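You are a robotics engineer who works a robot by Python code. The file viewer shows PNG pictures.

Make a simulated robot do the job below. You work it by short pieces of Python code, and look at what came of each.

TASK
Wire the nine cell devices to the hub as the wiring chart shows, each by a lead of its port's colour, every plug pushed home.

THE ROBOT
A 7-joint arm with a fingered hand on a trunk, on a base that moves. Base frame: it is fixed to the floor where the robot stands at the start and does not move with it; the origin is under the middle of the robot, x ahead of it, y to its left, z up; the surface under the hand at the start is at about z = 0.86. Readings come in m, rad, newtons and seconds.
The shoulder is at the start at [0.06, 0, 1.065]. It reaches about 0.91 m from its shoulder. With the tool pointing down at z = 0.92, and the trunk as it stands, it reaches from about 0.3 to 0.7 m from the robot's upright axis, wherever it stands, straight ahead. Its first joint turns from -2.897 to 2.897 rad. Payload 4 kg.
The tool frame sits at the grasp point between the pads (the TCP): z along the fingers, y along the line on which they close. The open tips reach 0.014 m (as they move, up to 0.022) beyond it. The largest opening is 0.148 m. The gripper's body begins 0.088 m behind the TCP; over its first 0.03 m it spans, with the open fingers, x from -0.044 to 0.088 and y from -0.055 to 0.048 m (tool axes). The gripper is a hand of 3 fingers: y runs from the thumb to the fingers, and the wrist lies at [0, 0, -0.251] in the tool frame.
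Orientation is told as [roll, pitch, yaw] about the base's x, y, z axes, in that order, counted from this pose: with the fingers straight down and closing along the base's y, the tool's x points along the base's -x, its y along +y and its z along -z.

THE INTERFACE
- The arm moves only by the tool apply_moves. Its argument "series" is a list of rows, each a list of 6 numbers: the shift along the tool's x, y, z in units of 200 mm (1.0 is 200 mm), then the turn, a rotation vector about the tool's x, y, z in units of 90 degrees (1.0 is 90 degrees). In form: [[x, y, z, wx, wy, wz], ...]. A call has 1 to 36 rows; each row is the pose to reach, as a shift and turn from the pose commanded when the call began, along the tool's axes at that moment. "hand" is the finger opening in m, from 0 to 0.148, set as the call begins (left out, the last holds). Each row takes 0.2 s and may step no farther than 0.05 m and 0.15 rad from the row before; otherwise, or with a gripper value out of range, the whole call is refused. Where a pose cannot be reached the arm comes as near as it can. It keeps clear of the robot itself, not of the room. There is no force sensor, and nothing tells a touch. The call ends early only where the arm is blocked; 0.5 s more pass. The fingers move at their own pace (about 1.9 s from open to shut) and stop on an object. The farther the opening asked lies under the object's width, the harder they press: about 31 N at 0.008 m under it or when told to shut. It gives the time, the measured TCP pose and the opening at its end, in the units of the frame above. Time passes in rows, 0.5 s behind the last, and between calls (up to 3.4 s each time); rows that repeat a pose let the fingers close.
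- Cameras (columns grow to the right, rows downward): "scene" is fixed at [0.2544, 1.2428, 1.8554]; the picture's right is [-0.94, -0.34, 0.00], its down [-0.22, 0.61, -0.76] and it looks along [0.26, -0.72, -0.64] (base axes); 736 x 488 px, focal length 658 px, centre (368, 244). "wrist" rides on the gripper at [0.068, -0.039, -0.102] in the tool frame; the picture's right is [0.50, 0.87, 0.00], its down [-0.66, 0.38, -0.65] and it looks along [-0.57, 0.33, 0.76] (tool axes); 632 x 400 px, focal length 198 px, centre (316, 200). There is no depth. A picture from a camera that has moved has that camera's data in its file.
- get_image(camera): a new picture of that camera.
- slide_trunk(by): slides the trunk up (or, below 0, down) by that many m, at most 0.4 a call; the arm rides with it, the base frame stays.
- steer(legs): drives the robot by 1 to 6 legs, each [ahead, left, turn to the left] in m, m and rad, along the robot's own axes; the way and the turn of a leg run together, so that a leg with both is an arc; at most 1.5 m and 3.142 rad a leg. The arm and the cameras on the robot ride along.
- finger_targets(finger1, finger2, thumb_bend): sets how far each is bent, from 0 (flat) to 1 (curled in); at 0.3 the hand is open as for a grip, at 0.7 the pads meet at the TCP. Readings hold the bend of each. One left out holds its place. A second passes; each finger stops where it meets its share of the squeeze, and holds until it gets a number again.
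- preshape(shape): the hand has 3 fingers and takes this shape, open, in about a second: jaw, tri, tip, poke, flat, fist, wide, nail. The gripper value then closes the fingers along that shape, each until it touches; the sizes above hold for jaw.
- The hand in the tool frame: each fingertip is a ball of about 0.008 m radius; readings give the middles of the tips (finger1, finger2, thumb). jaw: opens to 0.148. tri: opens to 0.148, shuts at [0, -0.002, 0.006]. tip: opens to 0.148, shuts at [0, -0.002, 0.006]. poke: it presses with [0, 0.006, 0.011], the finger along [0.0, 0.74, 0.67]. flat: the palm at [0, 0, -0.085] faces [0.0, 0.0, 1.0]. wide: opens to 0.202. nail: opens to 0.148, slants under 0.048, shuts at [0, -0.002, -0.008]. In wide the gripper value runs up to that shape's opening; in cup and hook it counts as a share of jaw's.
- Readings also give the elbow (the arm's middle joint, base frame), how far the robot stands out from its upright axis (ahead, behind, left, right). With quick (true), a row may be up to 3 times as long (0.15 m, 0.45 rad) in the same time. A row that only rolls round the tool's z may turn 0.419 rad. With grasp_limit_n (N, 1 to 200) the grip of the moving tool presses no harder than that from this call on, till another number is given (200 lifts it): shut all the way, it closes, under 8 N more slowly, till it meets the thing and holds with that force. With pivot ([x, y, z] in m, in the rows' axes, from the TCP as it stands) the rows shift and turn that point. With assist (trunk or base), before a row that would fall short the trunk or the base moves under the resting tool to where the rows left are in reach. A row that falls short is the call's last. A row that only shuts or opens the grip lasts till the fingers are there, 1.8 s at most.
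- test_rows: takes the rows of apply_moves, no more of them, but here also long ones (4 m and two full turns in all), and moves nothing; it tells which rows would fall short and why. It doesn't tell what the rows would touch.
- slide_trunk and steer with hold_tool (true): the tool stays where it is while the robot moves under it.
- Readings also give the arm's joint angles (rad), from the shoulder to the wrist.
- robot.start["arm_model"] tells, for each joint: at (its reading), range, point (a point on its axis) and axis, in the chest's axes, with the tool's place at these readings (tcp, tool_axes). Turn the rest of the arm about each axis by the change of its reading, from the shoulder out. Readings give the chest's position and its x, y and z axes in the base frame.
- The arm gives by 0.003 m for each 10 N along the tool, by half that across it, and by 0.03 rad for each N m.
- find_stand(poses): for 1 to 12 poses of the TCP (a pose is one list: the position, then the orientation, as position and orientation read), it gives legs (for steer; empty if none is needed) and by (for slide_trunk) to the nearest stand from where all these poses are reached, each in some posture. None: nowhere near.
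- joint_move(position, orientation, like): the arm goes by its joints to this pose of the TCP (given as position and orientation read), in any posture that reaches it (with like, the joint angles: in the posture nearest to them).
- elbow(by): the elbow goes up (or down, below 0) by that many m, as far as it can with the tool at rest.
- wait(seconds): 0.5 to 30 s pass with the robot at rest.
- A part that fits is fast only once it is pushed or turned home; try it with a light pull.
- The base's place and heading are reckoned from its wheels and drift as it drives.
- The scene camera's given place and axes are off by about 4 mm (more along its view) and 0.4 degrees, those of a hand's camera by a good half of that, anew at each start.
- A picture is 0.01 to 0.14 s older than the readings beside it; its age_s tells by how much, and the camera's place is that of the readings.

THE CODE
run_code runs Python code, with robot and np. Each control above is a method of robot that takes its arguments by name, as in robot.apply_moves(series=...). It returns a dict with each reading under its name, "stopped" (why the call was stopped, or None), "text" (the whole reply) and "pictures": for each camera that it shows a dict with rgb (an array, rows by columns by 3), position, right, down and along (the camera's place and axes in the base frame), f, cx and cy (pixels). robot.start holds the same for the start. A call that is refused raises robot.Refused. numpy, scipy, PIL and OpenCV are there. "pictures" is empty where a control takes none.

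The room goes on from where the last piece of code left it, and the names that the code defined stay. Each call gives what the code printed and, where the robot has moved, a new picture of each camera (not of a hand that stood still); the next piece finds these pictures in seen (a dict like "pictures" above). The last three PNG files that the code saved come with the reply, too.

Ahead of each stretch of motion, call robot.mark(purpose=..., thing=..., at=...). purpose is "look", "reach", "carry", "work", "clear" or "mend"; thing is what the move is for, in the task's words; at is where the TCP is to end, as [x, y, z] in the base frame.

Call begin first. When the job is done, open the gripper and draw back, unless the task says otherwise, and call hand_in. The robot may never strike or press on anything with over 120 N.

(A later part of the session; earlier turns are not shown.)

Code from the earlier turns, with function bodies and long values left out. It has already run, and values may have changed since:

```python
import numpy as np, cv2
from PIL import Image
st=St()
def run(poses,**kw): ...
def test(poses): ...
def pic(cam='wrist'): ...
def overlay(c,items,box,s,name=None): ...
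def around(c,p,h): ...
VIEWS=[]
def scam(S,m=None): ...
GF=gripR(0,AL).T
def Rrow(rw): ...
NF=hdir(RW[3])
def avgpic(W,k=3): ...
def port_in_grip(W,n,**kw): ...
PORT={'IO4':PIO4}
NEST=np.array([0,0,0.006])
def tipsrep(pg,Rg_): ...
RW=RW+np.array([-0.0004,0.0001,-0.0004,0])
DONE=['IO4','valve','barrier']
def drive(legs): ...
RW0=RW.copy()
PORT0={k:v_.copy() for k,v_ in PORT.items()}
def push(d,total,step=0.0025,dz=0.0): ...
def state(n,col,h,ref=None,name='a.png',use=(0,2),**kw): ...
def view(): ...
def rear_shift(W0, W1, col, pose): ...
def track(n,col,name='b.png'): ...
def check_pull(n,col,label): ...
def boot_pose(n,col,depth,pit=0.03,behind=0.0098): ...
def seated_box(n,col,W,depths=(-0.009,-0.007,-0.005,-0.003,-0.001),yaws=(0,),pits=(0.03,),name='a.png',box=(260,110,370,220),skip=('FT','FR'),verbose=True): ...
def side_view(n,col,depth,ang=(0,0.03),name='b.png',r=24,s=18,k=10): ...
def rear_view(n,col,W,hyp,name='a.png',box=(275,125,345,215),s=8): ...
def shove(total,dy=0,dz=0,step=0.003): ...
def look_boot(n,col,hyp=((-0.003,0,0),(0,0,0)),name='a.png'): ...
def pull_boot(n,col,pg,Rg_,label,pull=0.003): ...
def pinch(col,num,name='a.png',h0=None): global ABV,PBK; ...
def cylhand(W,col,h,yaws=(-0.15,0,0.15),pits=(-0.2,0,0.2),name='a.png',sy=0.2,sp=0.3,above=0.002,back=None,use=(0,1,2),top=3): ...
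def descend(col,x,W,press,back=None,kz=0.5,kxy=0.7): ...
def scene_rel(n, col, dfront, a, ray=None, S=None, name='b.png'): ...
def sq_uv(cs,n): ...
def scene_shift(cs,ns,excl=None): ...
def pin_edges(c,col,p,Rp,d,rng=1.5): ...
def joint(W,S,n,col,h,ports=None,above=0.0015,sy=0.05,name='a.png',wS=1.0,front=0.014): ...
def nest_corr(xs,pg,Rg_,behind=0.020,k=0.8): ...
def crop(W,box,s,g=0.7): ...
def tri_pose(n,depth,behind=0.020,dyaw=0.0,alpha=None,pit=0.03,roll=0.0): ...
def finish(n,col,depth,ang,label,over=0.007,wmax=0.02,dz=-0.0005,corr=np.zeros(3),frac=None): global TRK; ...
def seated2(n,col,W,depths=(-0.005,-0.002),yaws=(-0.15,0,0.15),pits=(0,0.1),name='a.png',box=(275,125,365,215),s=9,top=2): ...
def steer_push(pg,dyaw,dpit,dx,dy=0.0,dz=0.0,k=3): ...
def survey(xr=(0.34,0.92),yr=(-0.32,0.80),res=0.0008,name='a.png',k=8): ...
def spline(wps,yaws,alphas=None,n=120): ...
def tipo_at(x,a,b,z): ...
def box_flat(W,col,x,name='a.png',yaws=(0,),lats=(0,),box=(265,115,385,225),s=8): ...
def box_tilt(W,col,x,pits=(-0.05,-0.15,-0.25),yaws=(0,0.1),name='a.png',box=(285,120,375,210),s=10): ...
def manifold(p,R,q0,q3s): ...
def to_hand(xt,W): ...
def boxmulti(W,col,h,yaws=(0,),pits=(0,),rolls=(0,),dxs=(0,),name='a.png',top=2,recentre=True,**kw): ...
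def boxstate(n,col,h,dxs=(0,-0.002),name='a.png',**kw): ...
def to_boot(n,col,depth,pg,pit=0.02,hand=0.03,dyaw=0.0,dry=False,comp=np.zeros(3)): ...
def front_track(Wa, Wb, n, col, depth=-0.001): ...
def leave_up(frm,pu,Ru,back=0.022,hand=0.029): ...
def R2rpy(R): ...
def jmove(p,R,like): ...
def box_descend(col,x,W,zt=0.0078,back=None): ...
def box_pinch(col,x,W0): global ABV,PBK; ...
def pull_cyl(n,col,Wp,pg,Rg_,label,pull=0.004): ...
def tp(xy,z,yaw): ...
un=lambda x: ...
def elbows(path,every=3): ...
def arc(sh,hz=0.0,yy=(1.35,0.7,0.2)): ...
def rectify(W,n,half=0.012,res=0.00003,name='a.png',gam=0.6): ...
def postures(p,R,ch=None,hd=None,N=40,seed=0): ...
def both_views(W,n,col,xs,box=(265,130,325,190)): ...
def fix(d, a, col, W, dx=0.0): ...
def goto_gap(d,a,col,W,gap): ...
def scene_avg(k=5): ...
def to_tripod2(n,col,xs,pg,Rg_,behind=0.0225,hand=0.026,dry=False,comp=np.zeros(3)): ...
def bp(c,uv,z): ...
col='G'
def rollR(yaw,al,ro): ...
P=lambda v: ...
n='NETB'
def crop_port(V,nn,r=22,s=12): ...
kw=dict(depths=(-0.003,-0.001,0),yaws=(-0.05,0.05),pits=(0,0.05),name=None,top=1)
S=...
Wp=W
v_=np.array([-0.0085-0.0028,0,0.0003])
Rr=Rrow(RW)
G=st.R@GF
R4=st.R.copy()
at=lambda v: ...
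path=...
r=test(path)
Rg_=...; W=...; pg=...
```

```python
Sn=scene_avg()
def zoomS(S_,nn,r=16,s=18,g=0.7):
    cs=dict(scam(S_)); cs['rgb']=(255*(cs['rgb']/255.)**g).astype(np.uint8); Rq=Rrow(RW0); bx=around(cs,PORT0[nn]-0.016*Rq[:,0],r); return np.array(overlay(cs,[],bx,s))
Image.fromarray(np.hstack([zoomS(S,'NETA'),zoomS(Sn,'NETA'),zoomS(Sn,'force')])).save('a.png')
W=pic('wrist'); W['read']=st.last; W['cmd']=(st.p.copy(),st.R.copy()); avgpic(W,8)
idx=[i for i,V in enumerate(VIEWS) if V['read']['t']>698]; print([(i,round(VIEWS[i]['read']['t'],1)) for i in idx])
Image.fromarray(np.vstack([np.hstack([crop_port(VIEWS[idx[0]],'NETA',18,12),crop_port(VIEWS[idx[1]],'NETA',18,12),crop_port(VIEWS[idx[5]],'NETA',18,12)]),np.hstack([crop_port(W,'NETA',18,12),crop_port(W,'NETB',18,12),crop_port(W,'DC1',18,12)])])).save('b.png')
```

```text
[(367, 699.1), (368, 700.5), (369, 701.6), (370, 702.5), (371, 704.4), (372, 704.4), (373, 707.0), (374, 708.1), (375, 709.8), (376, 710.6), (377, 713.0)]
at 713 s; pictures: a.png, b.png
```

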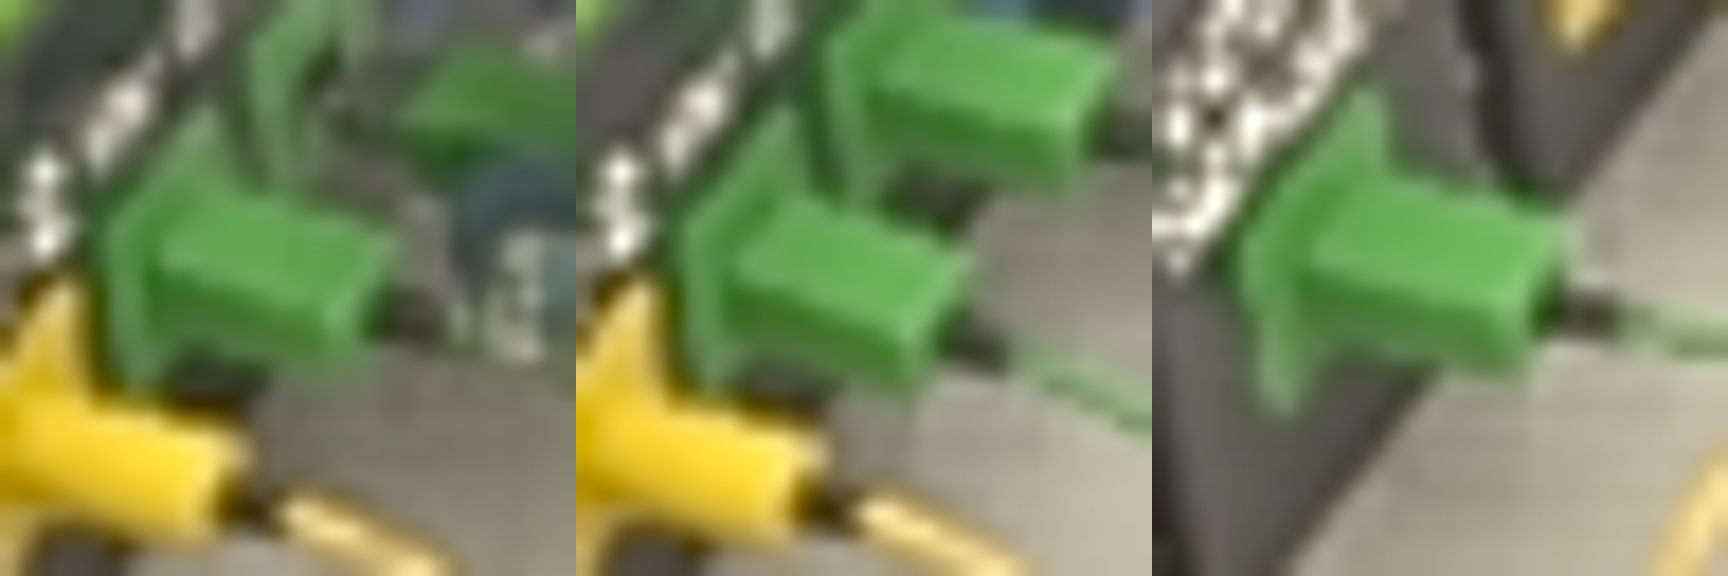

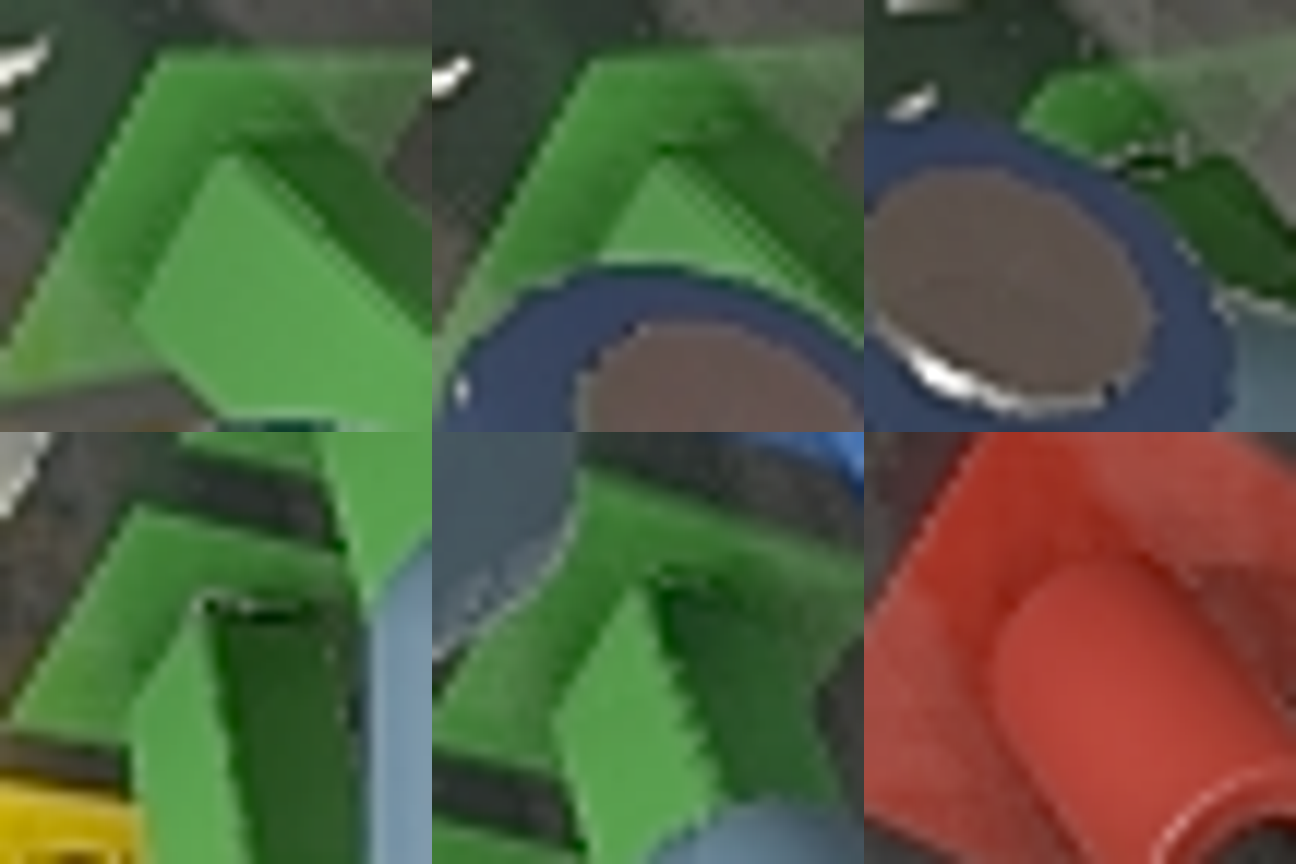

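```python
DONE.append('NETB')
n='USB'; col='B'
hand_=-Rg_.T@pg; lagv=hand_-Rr.T@(st.p-PORT[n]); print(hand_*1e3,lagv*1e3)
at=lambda v:(PORT[n]+Rr@(np.array(v)-0.6*lagv*[1,1,0]),R4)
path=[at([-0.054,-0.002,0.016]),at([-0.052,-0.003,0.005]),at([-0.049,-0.003,-0.001]),at([-0.0462,-0.003,-0.0022])]
r=test(path+[at([-0.033,0,0])])
if 'every row is in reach' in r['text']:
    robot.mark(purpose='mend',thing='boot of the blue plug in hub port USB',at=path[-1][0].tolist())
    run(path)
    W=view(); xs,pg,Rg_=seated2(n,col,W,depths=(-0.004,-0.002),yaws=(-0.05,0.05,0.1),pits=(0,0.1),top=2,box=(250,110,390,250),s=6); tipsrep(pg,Rg_)
    print('nest',(Rg_.T@(GF.T@NEST-pg)*1e3).round(1),'lag',((-Rg_.T@pg-Rrow(RW).T@(st.p-PORT[n]))*1e3).round(1))
    seated2('NETB','G',W,**kw)
    S2_=scene_avg(); Image.fromarray(np.hstack([zoomS(Sn,'NETB',22,16),zoomS(S2_,'NETB',22,16)])).save('b.png')
```

```text
[-55.0939608   -1.83235302  25.99171662] [-0.0939608  -0.83235302 -0.00828338]
every row is in reach
fingertips at the last pose, as now bent (base frame): [[0.812, 0.181, 0.889], [0.813, 0.217, 0.889], [0.821, 0.199, 0.92]]
t 714.3 rows 4 err mm [-0.6 -1.2  2.3] rad [-0.002  0.002 -0.003] q [1.405, 1.545, 1.253, 1.459, -0.508, -0.086, 2.162] 
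USB front -3.1 yaw,pitch [0.085 0.088] sd 0.9 [0.023 0.025] n 40 score 29.2
USB front -3.1 yaw,pitch [0.084 0.088] sd 0.9 [0.023 0.025] n 40 score 29.1
tips vs port [[-43.1, -20.8, -10.3], [-42.8, 14.2, -10.2], [-35.8, -3.3, 18.4]] [0.64, 0.64, 0.63] 0.0256
nest [-40.7  -3.7  -1.8] lag [-0.4 -1.1  1.9]
NETB front 0.3 yaw,pitch [-0.055  0.138] sd 1.1 [0.069 0.047] n 37 score 27.7
at 714 s; pictures: scene, wrist, a.png, b.png
```

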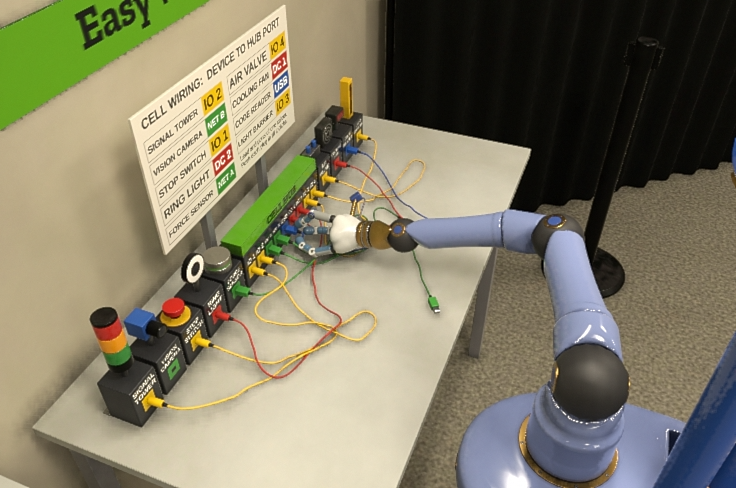

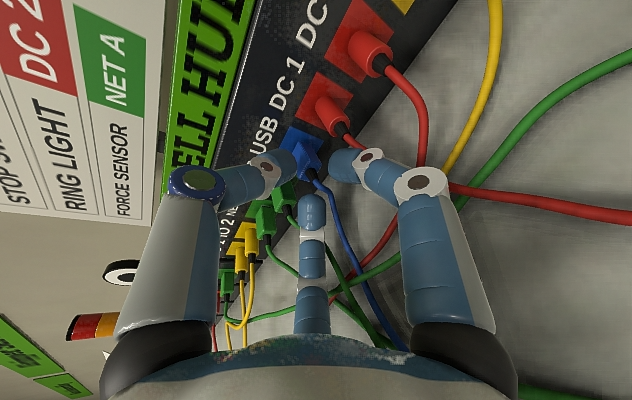

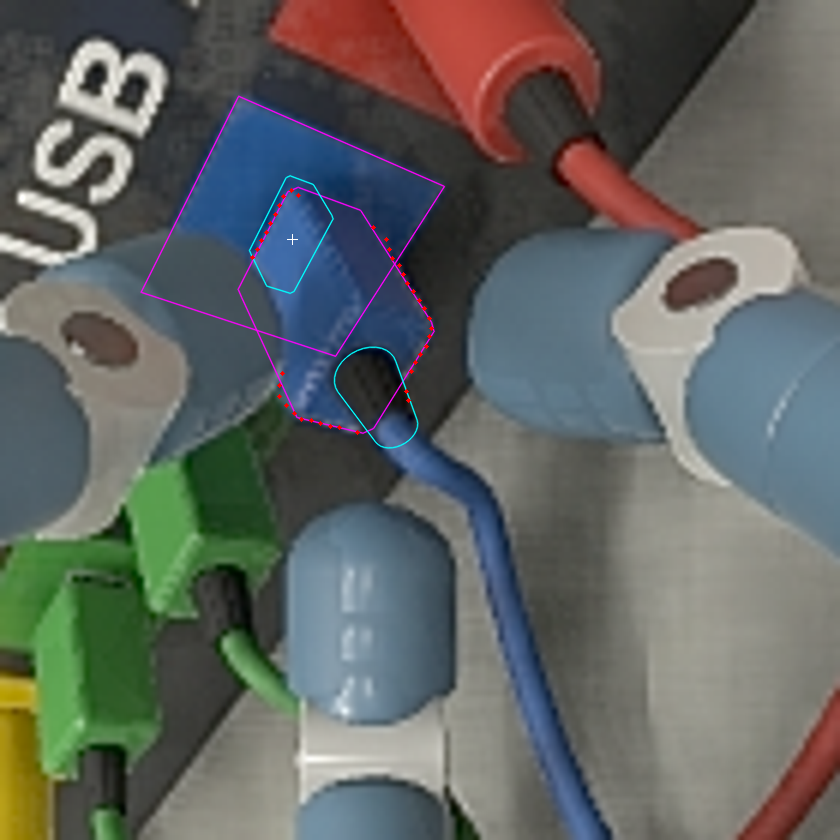

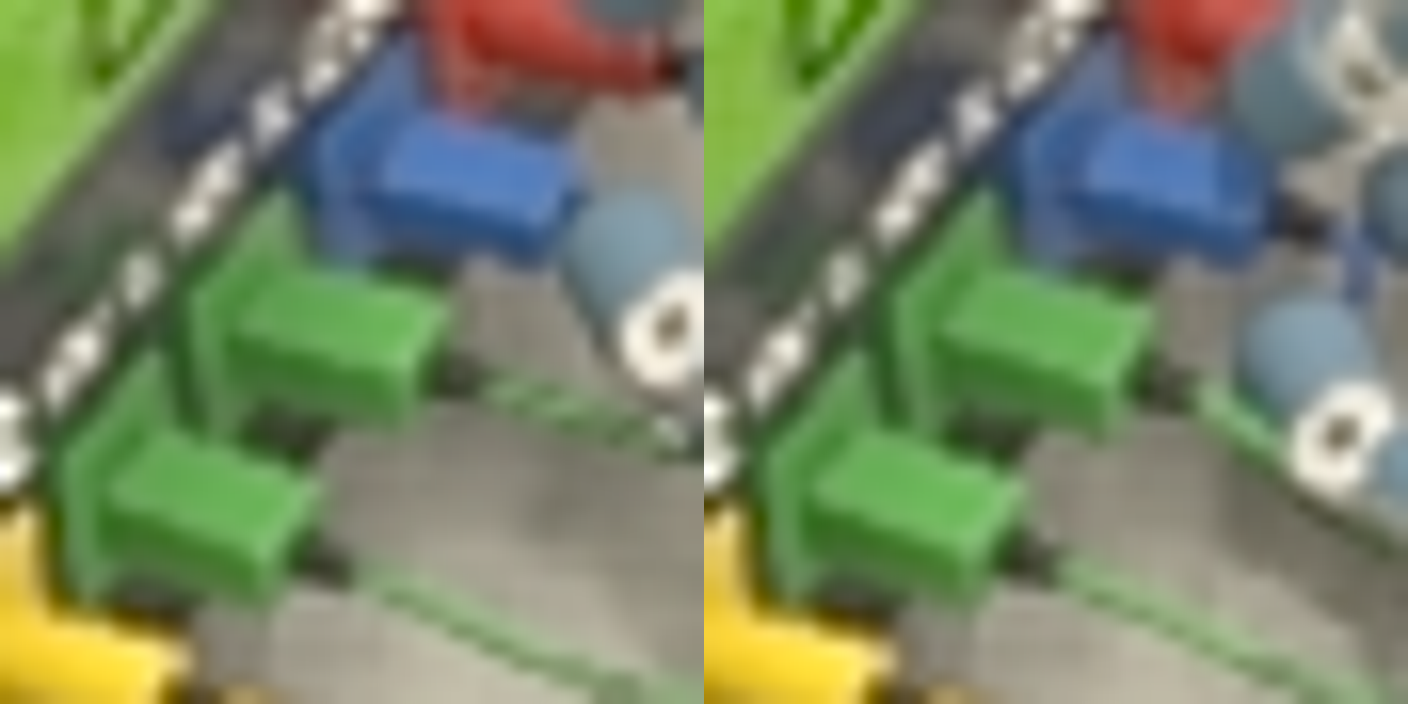

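```python
robot.mark(purpose='work',thing='push the blue plug home again in hub port USB',at=(st.p+0.011*NF).tolist())
run([(st.p+Rr@np.array([0.0,0.0005,-0.0006]),st.R)]*3,hand=0.0)
W,pg,Rg_=look_boot(n,col,hyp=((-0.003,0.085,0.085),(-0.003,0.03,0.03)),name='b.png')
t=(np.array(st.last['fingertips'])@GF-pg)@Rg_; cen=t.mean(0); print('centre',(cen*1e3).round(1),front_track(W,W,n,col,depth=-0.003))
if abs(cen[1]+0.003)<0.0025 and abs(cen[2]+0.002)<0.003:
    dy=float(np.clip(-cen[1]*0.9,0,0.0035)); dz=float(np.clip(-cen[2]*0.6,0,0.002))
    run([(st.p+Rr@np.array(v),st.R) for v in ([0.002,0.6*dy,0.6*dz],[0.005,dy,dz],[0.008,dy,dz],[0.011,dy,dz])])
    W,pg,Rg_=look_boot(n,col); print('front',front_track(W,W,n,col))
    _=side_view(n,col,-0.0005,ang=(0,0),r=30,s=14,k=16)
```

```text
t 716.0 rows 3 err mm [ 0.7 -1.3  2. ] rad [-0.001  0.002 -0.005] q [1.403, 1.55, 1.255, 1.457, -0.51, -0.089, 2.161] 
tips vs port [[-40.8, -10.5, -6.2], [-40.8, 3.5, -5.7], [-37.9, -3.0, 5.0]] [0.7, 0.7, 0.69] 0.0001
hand [-45.8  -3.1  -1. ] lag [ 0.4 -1.1  1.8]
centre [-39.8  -3.3  -2.3] [-4.02, -4.02]
t 717.0 rows 4 err mm [-6.5 -1.3  1.8] rad [-0.001  0.002 -0.005] q [1.386, 1.543, 1.248, 1.447, -0.497, -0.094, 2.161] 
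tips vs port [[-37.1, -7.2, -4.2], [-36.8, 7.3, -5.8], [-35.1, 0.1, 5.7]] [0.7, 0.7, 0.69] 0.0013
hand [-41.9   0.1   0.8] lag [-6.7 -0.9  2.2]
front [-1.11, -1.11]
at 717 s; pictures: scene, wrist, a.png, b.png
```

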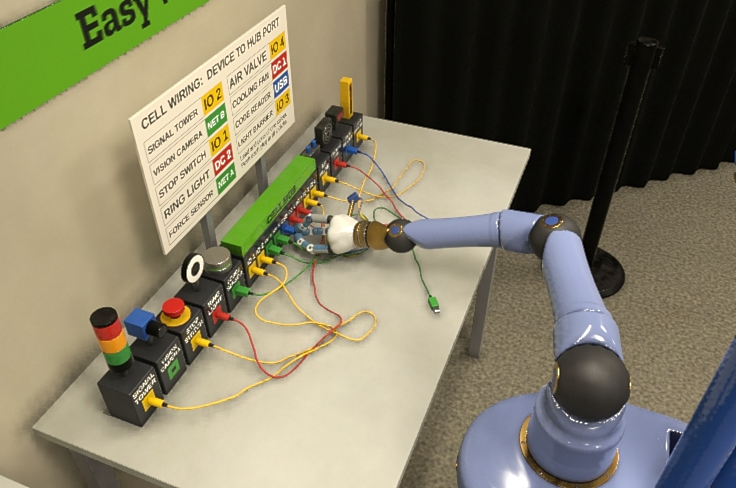

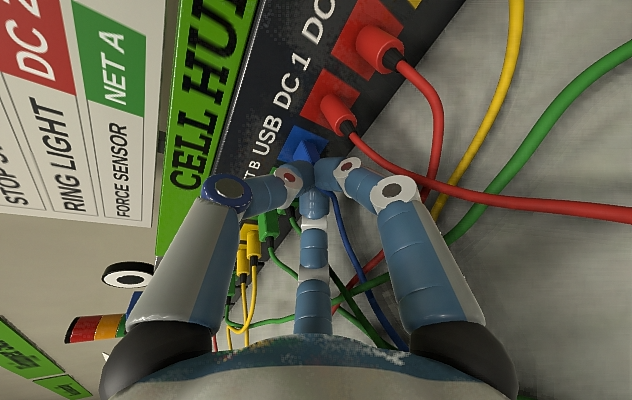

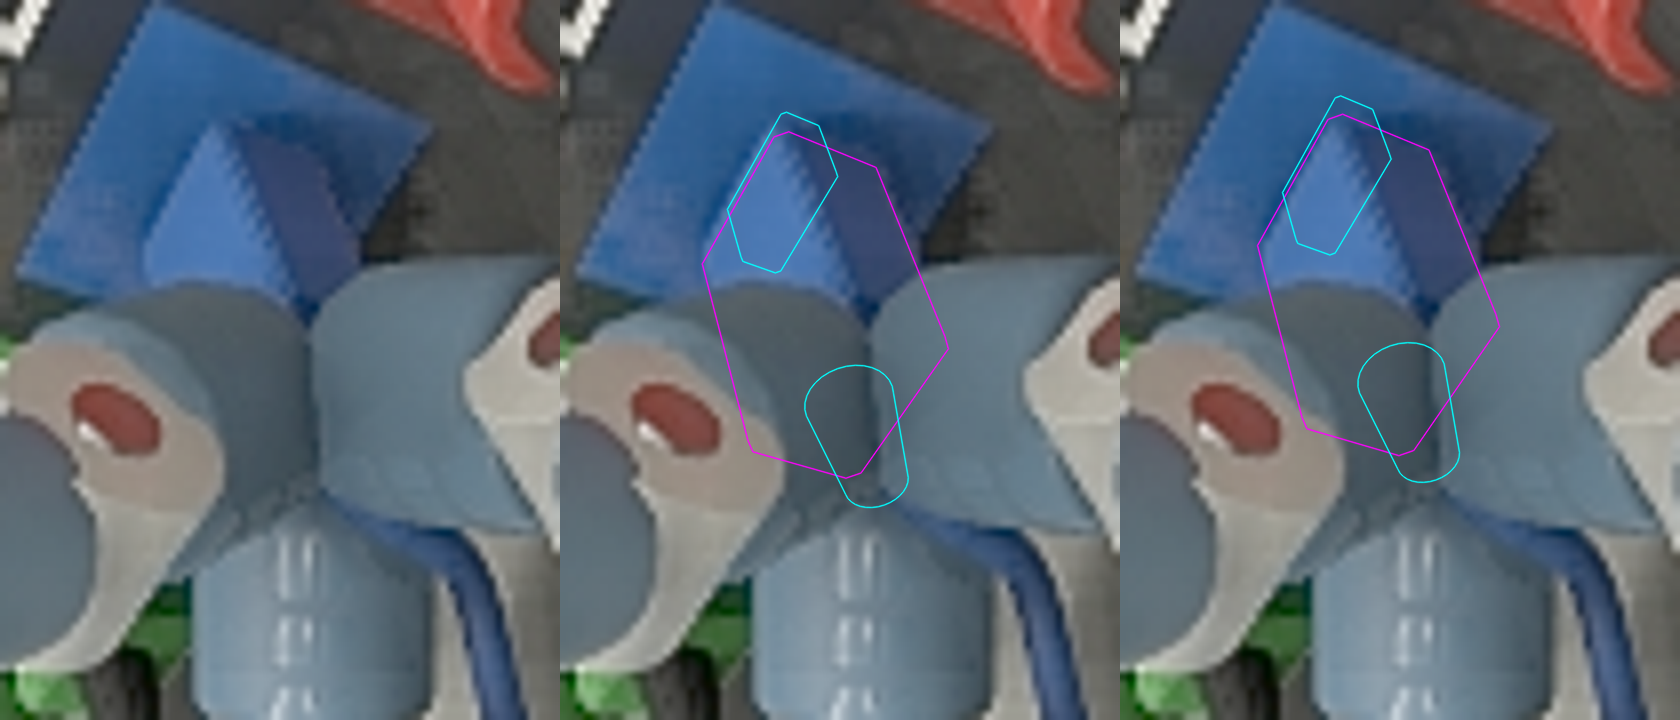

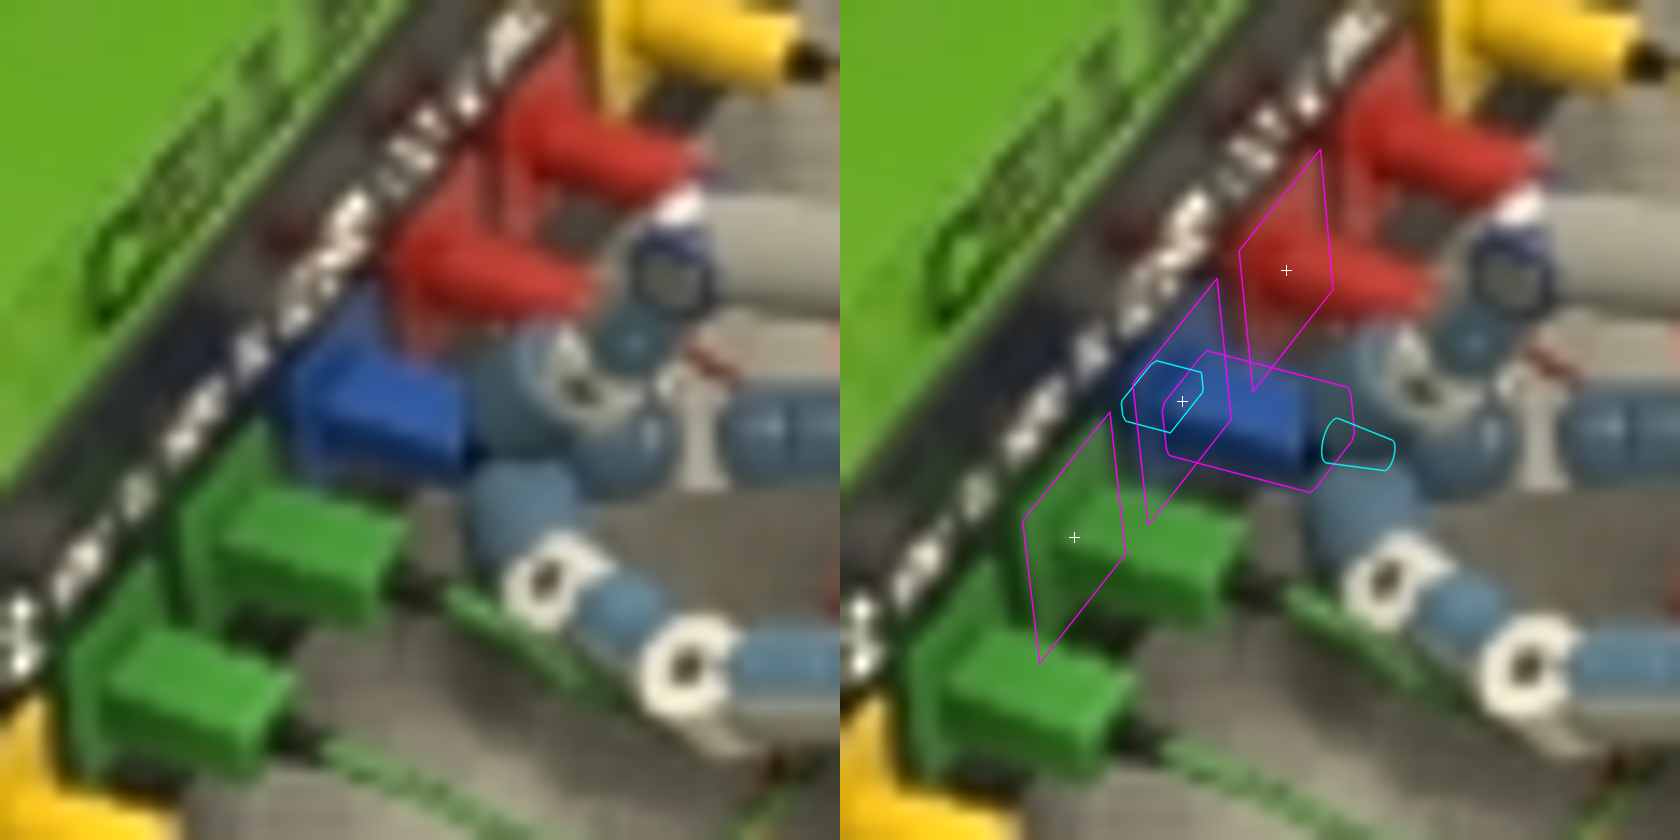

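```python
for i,nn in ((171,'USB'),(172,'USB'),(173,'USB'),(174,'USB'),(258,'reader'),(259,'reader'),(264,'reader'),(265,'reader'),(266,'reader'),(267,'reader')):
    V=VIEWS[i]
    try:
        pg_,Rg2,_,_=port_in_grip(V,nn,verbose=False); t=(np.array(V['read']['fingertips'])@GF-pg_)@Rg2
        print(i,nn,front_track(V,V,nn,'B')[0],'hand',(-Rg2.T@pg_*1e3).round(1),'tips centre',(t.mean(0)*1e3).round(1))
    except Exception as e: print(i,e)
Image.fromarray(np.hstack([crop_port(VIEWS[173],'USB',20,10),crop_port(VIEWS[174],'USB',20,10),crop_port(VIEWS[265],'reader',20,10),crop_port(W,'USB',20,10)])).save('a.png')
```

```text
171 USB -3.23 hand [-42.    1.1   1.1] tips centre [-37.3   0.4  -1.8]
172 USB -1.55 hand [-41.5   0.9   4.3] tips centre [-36.4   0.5   0.5]
173 USB -1.07 hand [-41.1   0.7   5.3] tips centre [-36.5   0.5   1.2]
174 USB -0.65 hand [-43.5   0.    5.6] tips centre [-38.   -0.5   3.1]
258 reader -0.57 hand [-41.   -2.9   4.3] tips centre [-36.6  -2.7   3. ]
259 reader -3.3 hand [-42.7   3.7   4.6] tips centre [-40.5  -0.9   4.6]
264 reader -4.09 hand [-44.6  -0.4   2. ] tips centre [-39.7   0.   -1.9]
265 reader -0.82 hand [-40.8  -0.8   4. ] tips centre [-35.6   0.1  -0.3]
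266 reader -0.71 hand [-42.9   0.8   3.9] tips centre [-37.6   1.    1.4]
267 reader -0.67 hand [-51.    1.    6.1] tips centre [-45.3   1.1   4.3]
at 717 s; pictures: a.png
```

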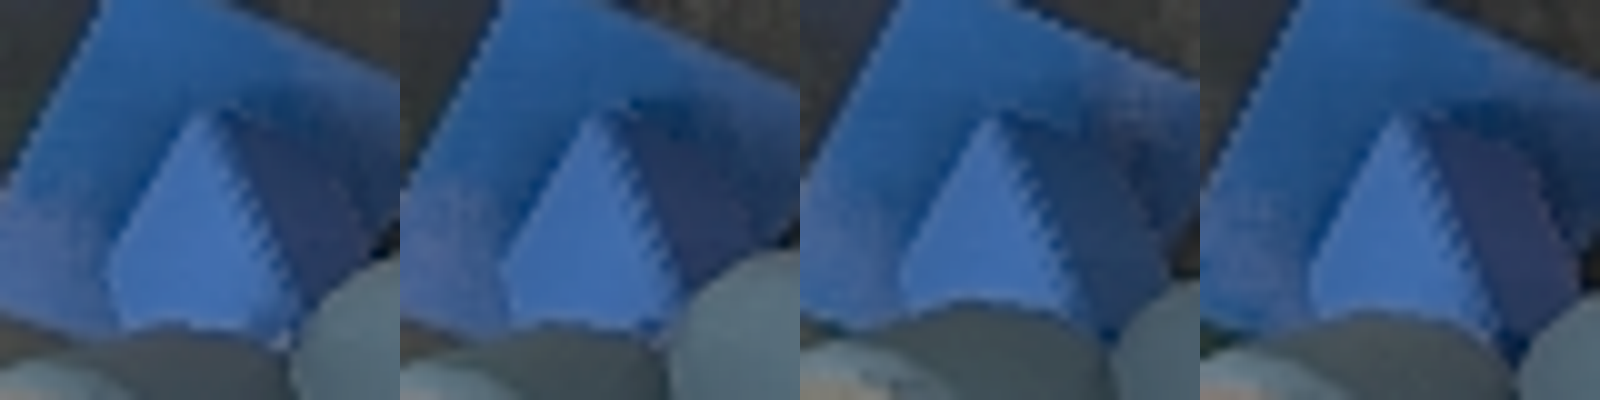

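```python
Wp=W
run([(st.p+Rr@np.array([0.0018,0,0.0008]),st.R)])
W,pg,Rg_=look_boot(n,col,name=None) if False else look_boot(n,col); print('front',front_track(Wp,W,n,col))
lagv=-Rg_.T@pg-Rr.T@(st.p-PORT[n]); Wp=W
robot.mark(purpose='work',thing='light pull on the blue plug in hub port USB',at=(st.p-0.011*NF).tolist())
v_=np.array([lagv[0]-0.003,0,0.0003])
run([(st.p+Rr@(v_*t),st.R) for t in(0.55,1)])
W,pg,Rg_=look_boot(n,col); print('front',front_track(Wp,W,n,col))
```

```text
t 717.9 rows 1 err mm [-8.6 -0.8  1.3] rad [-0.001  0.    -0.003] q [1.384, 1.541, 1.25, 1.445, -0.496, -0.091, 2.161] 
tips vs port [[-36.8, -7.3, -3.8], [-36.6, 7.2, -5.3], [-34.8, -0.1, 6.2]] [0.7, 0.7, 0.69] 0.002
hand [-41.6  -0.1   1.2] lag [-8.3 -1.1  1.9]
front [-1.11, -0.83]
t 718.8 rows 2 err mm [ 0.6 -0.5  0.4] rad [-0.003 -0.003 -0.001] q [1.398, 1.552, 1.258, 1.456, -0.501, -0.089, 2.15] 
tips vs port [[-39.1, -7.3, -3.8], [-37.9, 7.4, -6.2], [-36.2, 0.1, 5.3]] [0.7, 0.7, 0.69] 0.0016
hand [-43.    0.1   0.3] lag [ 1.7 -0.9  0.7]
front [-0.83, -1.11]
at 719 s; pictures: scene, wrist, a.png
```

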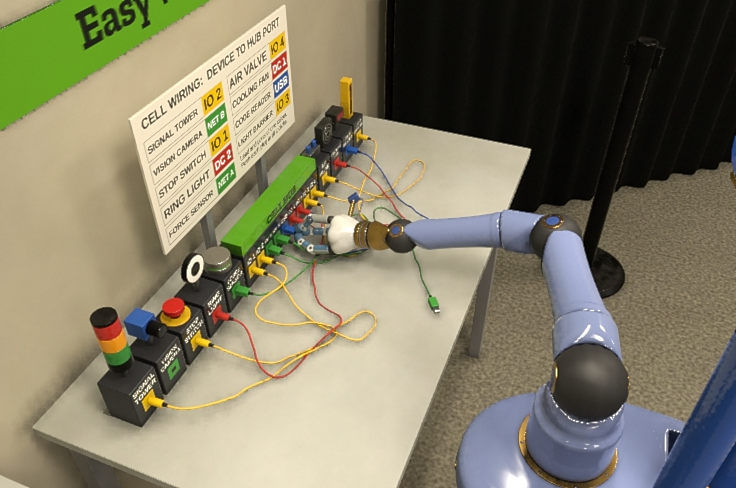

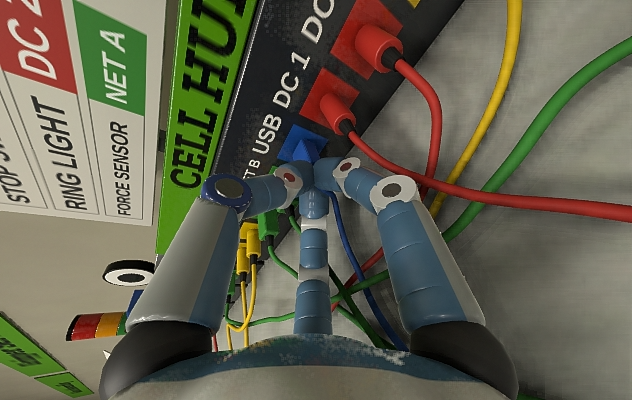

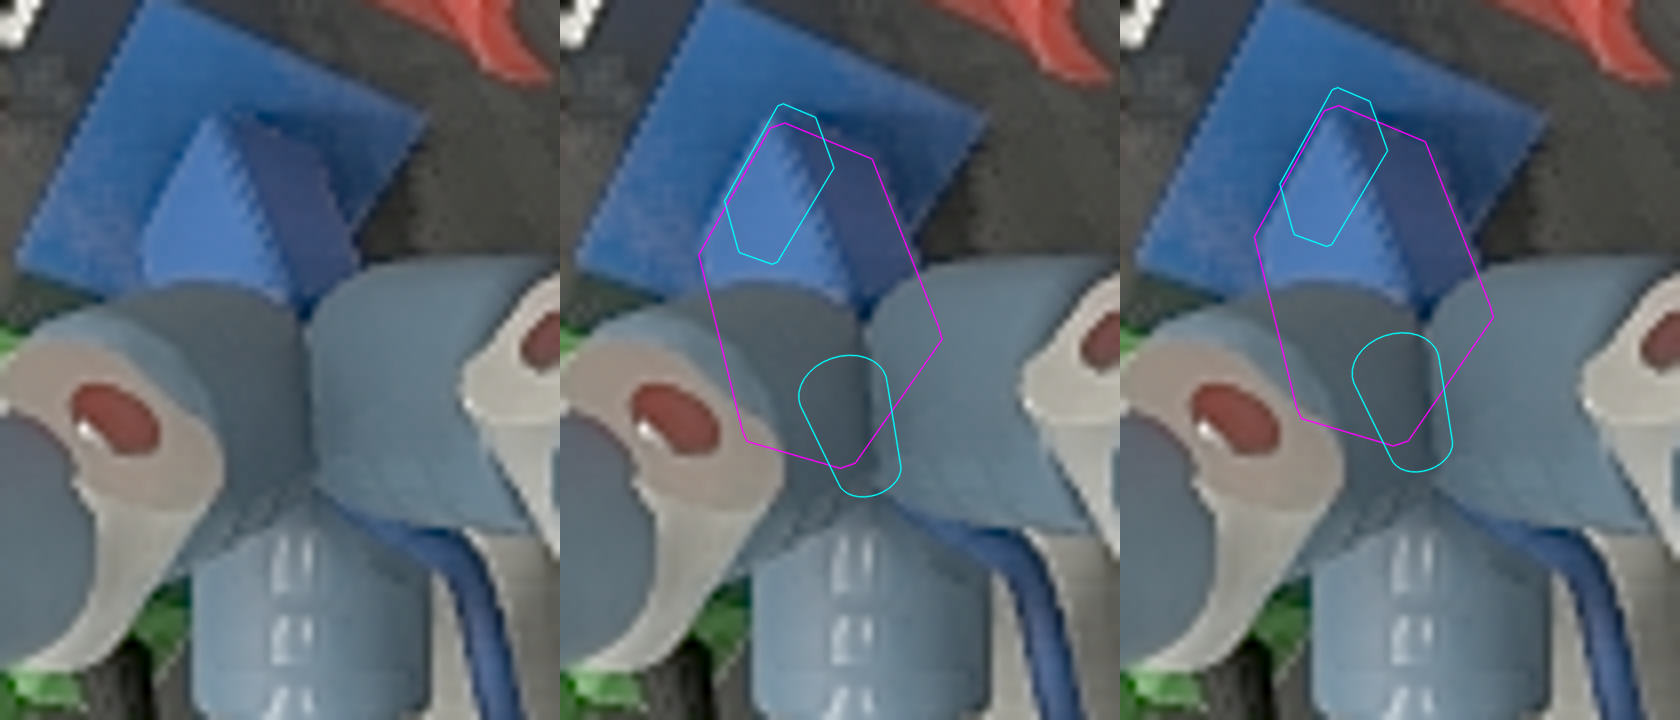

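```python
cur=Rr.T@(st.p-PORT[n]); print((cur*1e3).round(1))
at=lambda v:(PORT['USB']+Rr@np.array(v),R4)
path=[at(cur+[-0.0003,0,0]),at(cur+[-0.002,0,0.0005]),at([-0.052,0.001,0.009]),at([-0.055,0.006,0.024]),at([-0.056,0.028,0.033]),at([-0.056,0.058,0.033]),at([-0.055,0.075,0.028]),at([-0.054,0.079,0.023])]
r=test(path)
if 'every row is in reach' in r['text']:
    robot.mark(purpose='mend',thing='green plug in hub port NET A, levered loose by a finger',at=path[-1][0].tolist())
    run(path,hand=0.025)
    n='NETA'; col='G'
    W=view(); seated2('USB','B',W,depths=(-0.003,-0.001,0),yaws=(-0.05,0.05),pits=(-0.03,0.05),top=2,name=None); seated2('NETB','G',W,depths=(-0.003,-0.001,0),yaws=(-0.05,0.05),pits=(-0.03,0.05),top=2,name=None)
    xs,pg,Rg_=seated2(n,col,W,depths=(-0.003,-0.001),yaws=(-0.12,-0.05,0.0),pits=(0,0.1),top=2,box=(260,40,440,220),s=5)
    S2_=scene_avg(); Image.fromarray(np.hstack([zoomS(Sn,'NETB',22,16),zoomS(S2_,'NETB',22,16)])).save('b.png')
```

```text
[-44.6   1.   -0.3]
every row is in reach
fingertips at the last pose, as now bent (base frame): [[0.795, 0.272, 0.92], [0.796, 0.286, 0.918], [0.798, 0.279, 0.93]]
t 721.3 rows 8 err mm [ 1.  -1.4  0.1] rad [-0.002 -0.004  0.003] q [1.344, 1.323, 1.119, 1.726, -0.382, -0.356, 2.264] 
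USB front -0.3 yaw,pitch [0.003 0.061] sd 0.5 [0.007 0.016] n 82 score 63.7
USB front -0.4 yaw,pitch [0.003 0.06 ] sd 0.5 [0.007 0.017] n 81 score 63.6
NETB front -2.1 yaw,pitch [-0.032  0.013] sd 0.6 [0.01  0.023] n 64 score 56.8
NETB front -2.1 yaw,pitch [-0.033  0.014] sd 0.6 [0.01  0.023] n 64 score 56.6
NETA front -2.2 yaw,pitch [-0.045  0.027] sd 0.8 [0.031 0.036] n 38 score 30.7
NETA front -2.2 yaw,pitch [-0.046  0.024] sd 0.8 [0.031 0.036] n 38 score 30.7
at 721 s; pictures: scene, wrist, a.png, b.png
```

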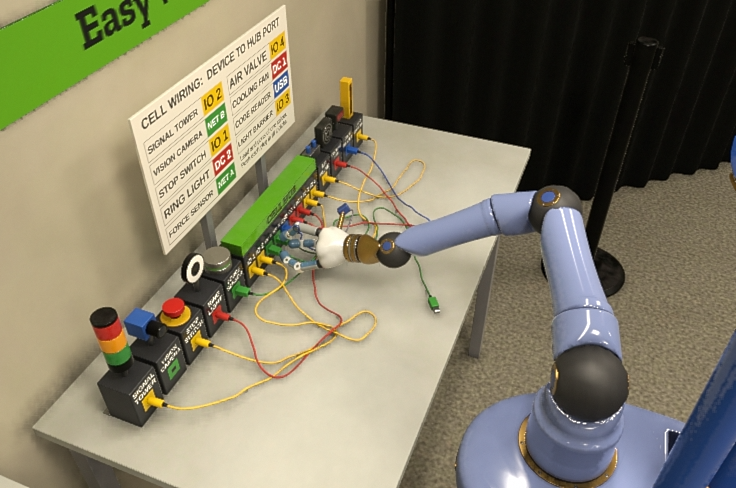

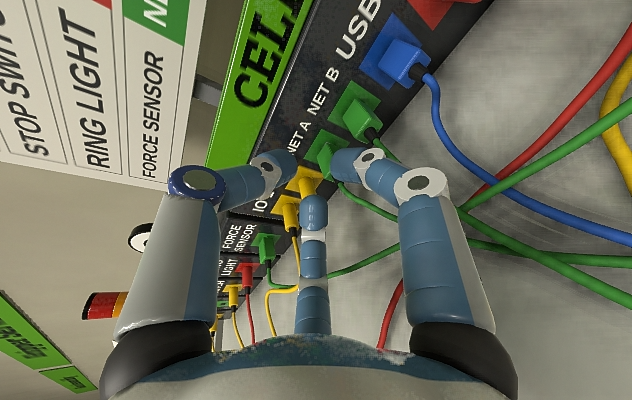

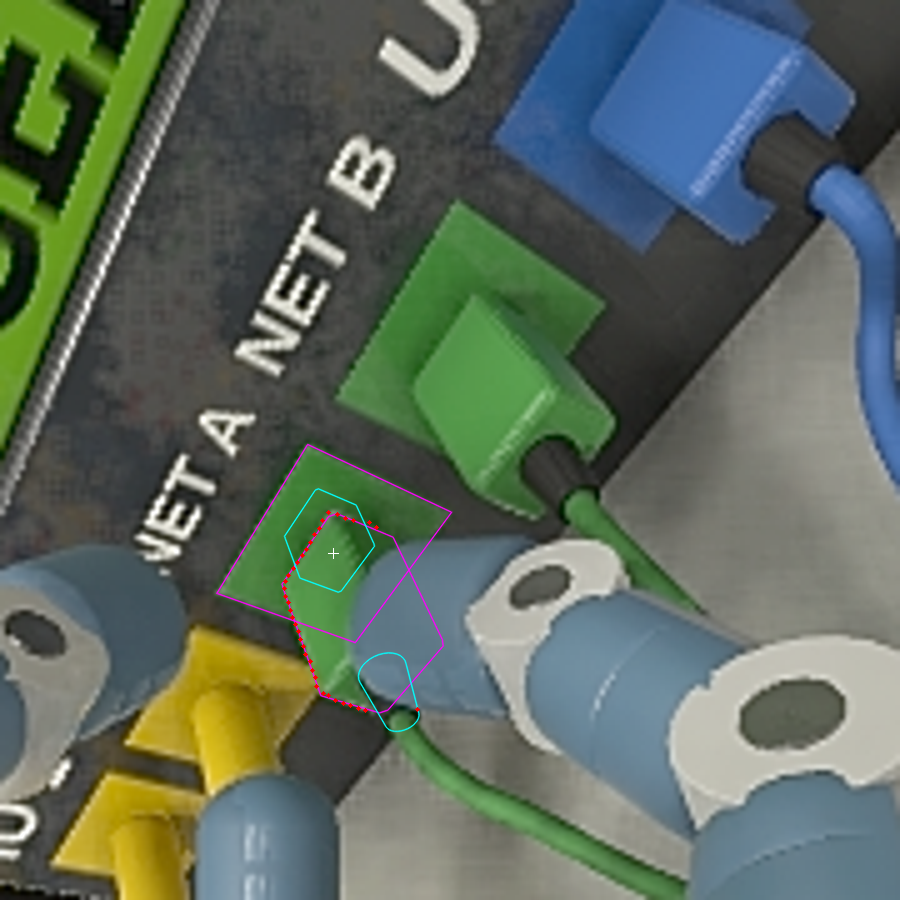

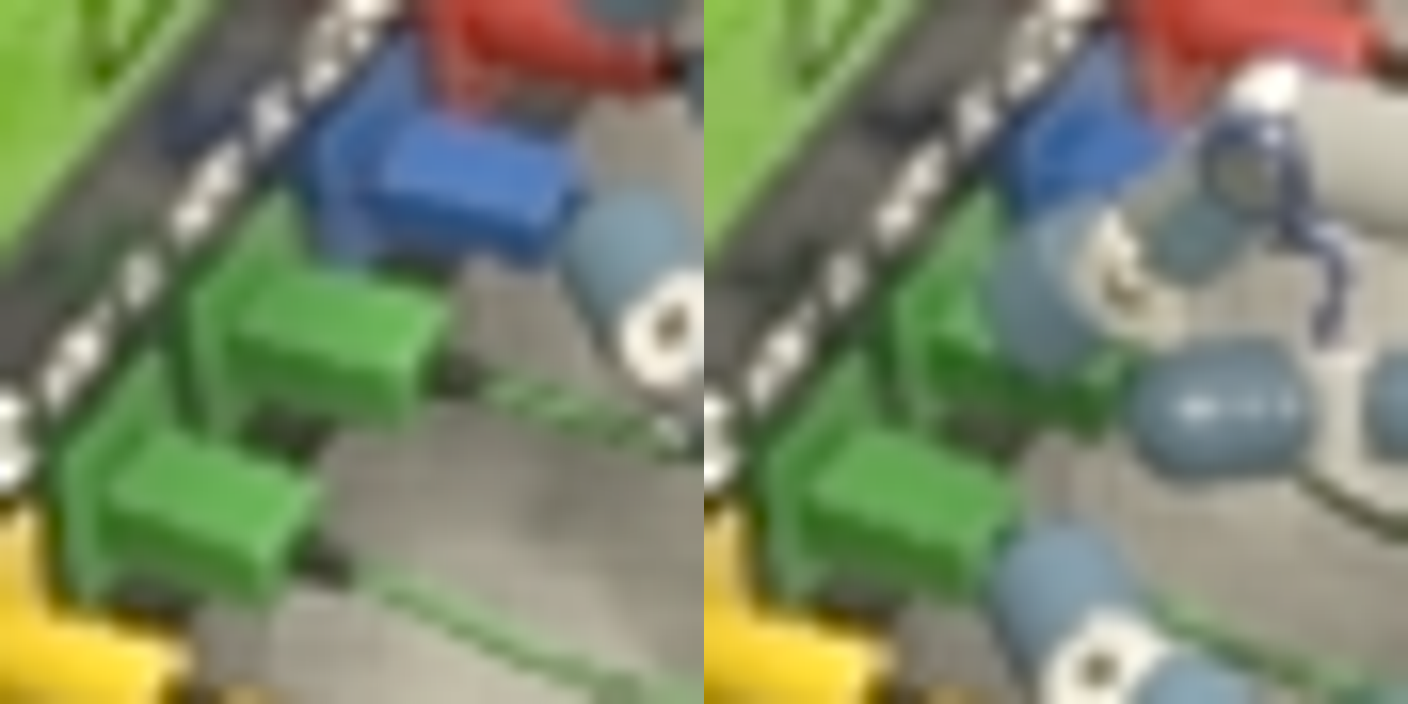

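```python
kw2=dict(depths=(-0.003,-0.001,0),yaws=(-0.05,0.05),pits=(-0.03,0.08),top=1,name=None)
for i in (326,328,330,331,332,333,334,367,368,373,375,377,378):
    print(i,end=' ')
    try: seated2('NETA','G',VIEWS[i],**kw2)
    except Exception as e: print(e)
for i in (311,312,314,318,319,320):
    print(i,end=' ')
    try: seated2('force','G',VIEWS[i],**kw2)
    except Exception as e: print(e)
for i in (377,378,len(VIEWS)-1):
    print(i,end=' ')
    try: seated2('NETB','G',VIEWS[i],**kw2)
    except Exception as e: print(e)
seated2('NETA','G',VIEWS[332],depths=(-0.003,-0.001,0),yaws=(-0.05,0.05),pits=(-0.03,0.08),top=1,name='a.png',box=(310,70,400,160),s=9)
seated2('NETB','G',W,depths=(-0.003,-0.001,0),yaws=(-0.05,0.05),pits=(-0.03,0.08),top=1,name='b.png',box=(315,70,405,160),s=9)
```

```text
326 NETA front -0.6 yaw,pitch [-0.005  0.085] sd 0.2 [0.009 0.033] n 101 score 72.5
328 NETA front -0.7 yaw,pitch [-0.009  0.099] sd 0.2 [0.007 0.025] n 99 score 72.8
330 NETA front -0.7 yaw,pitch [-0.01  0.12] sd 0.1 [0.007 0.023] n 104 score 80.9
331 NETA front -0.8 yaw,pitch [0.008 0.103] sd 0.1 [0.007 0.021] n 88 score 68.8
332 NETA front -0.7 yaw,pitch [0.023 0.009] sd 0.6 [0.009 0.015] n 71 score 58.5
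333 NETA front -0.7 yaw,pitch [0.02  0.003] sd 0.4 [0.008 0.016] n 79 score 64.5
334 NETA front -0.6 yaw,pitch [0.016 0.011] sd 0.4 [0.009 0.016] n 78 score 65.6
367 NETA front -0.1 yaw,pitch [-0.065  0.154] sd 0.4 [0.034 0.057] n 53 score 37.9
368 NETA front -0.1 yaw,pitch [-0.06   0.143] sd 0.3 [0.031 0.048] n 35 score 30.3
373 NETA front -2.2 yaw,pitch [-0.047  0.032] sd 1.6 [0.075 0.044] n 35 score 22.1
375 NETA front -1.7 yaw,pitch [0.018 0.044] sd 2.5 [0.119 0.079] n 13 score 9.2
377 NETA front -2.2 yaw,pitch [-0.02   0.022] sd 0.8 [0.062 0.037] n 44 score 32.0
378 NETA front -1.7 yaw,pitch [-0.046  0.039] sd 0.7 [0.057 0.024] n 50 score 35.6
311 force front -1.3 yaw,pitch [ 0.04 -0.06] sd 0.3 [0.005 0.023] n 121 score 70.5
312 force front -0.8 yaw,pitch [0.078 0.112] sd 0.1 [0.004 0.019] n 139 score 91.8
314 force front -0.6 yaw,pitch [0.077 0.107] sd 0.1 [0.004 0.023] n 136 score 80.0
318 force front -1.1 yaw,pitch [ 0.05  -0.014] sd 0.4 [0.005 0.01 ] n 111 score 93.5
319 force front -1.2 yaw,pitch [ 0.051 -0.013] sd 0.3 [0.005 0.01 ] n 117 score 92.8
320 force front -1.1 yaw,pitch [ 0.051 -0.014] sd 0.3 [0.005 0.011] n 113 score 91.5
377 NETB front -1.4 yaw,pitch [0.051 0.009] sd 0.9 [0.061 0.057] n 30 score 26.9
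378 NETB front 0.3 yaw,pitch [-0.054  0.138] sd 1.1 [0.071 0.047] n 37 score 27.0
383 NETB front -2.1 yaw,pitch [-0.032  0.013] sd 0.6 [0.01  0.023] n 64 score 56.7
NETA front -0.7 yaw,pitch [0.023 0.009] sd 0.6 [0.009 0.015] n 71 score 58.5
NETB front -2.1 yaw,pitch [-0.032  0.013] sd 0.6 [0.01  0.023] n 64 score 56.7
at 721 s; pictures: a.png, b.png
```

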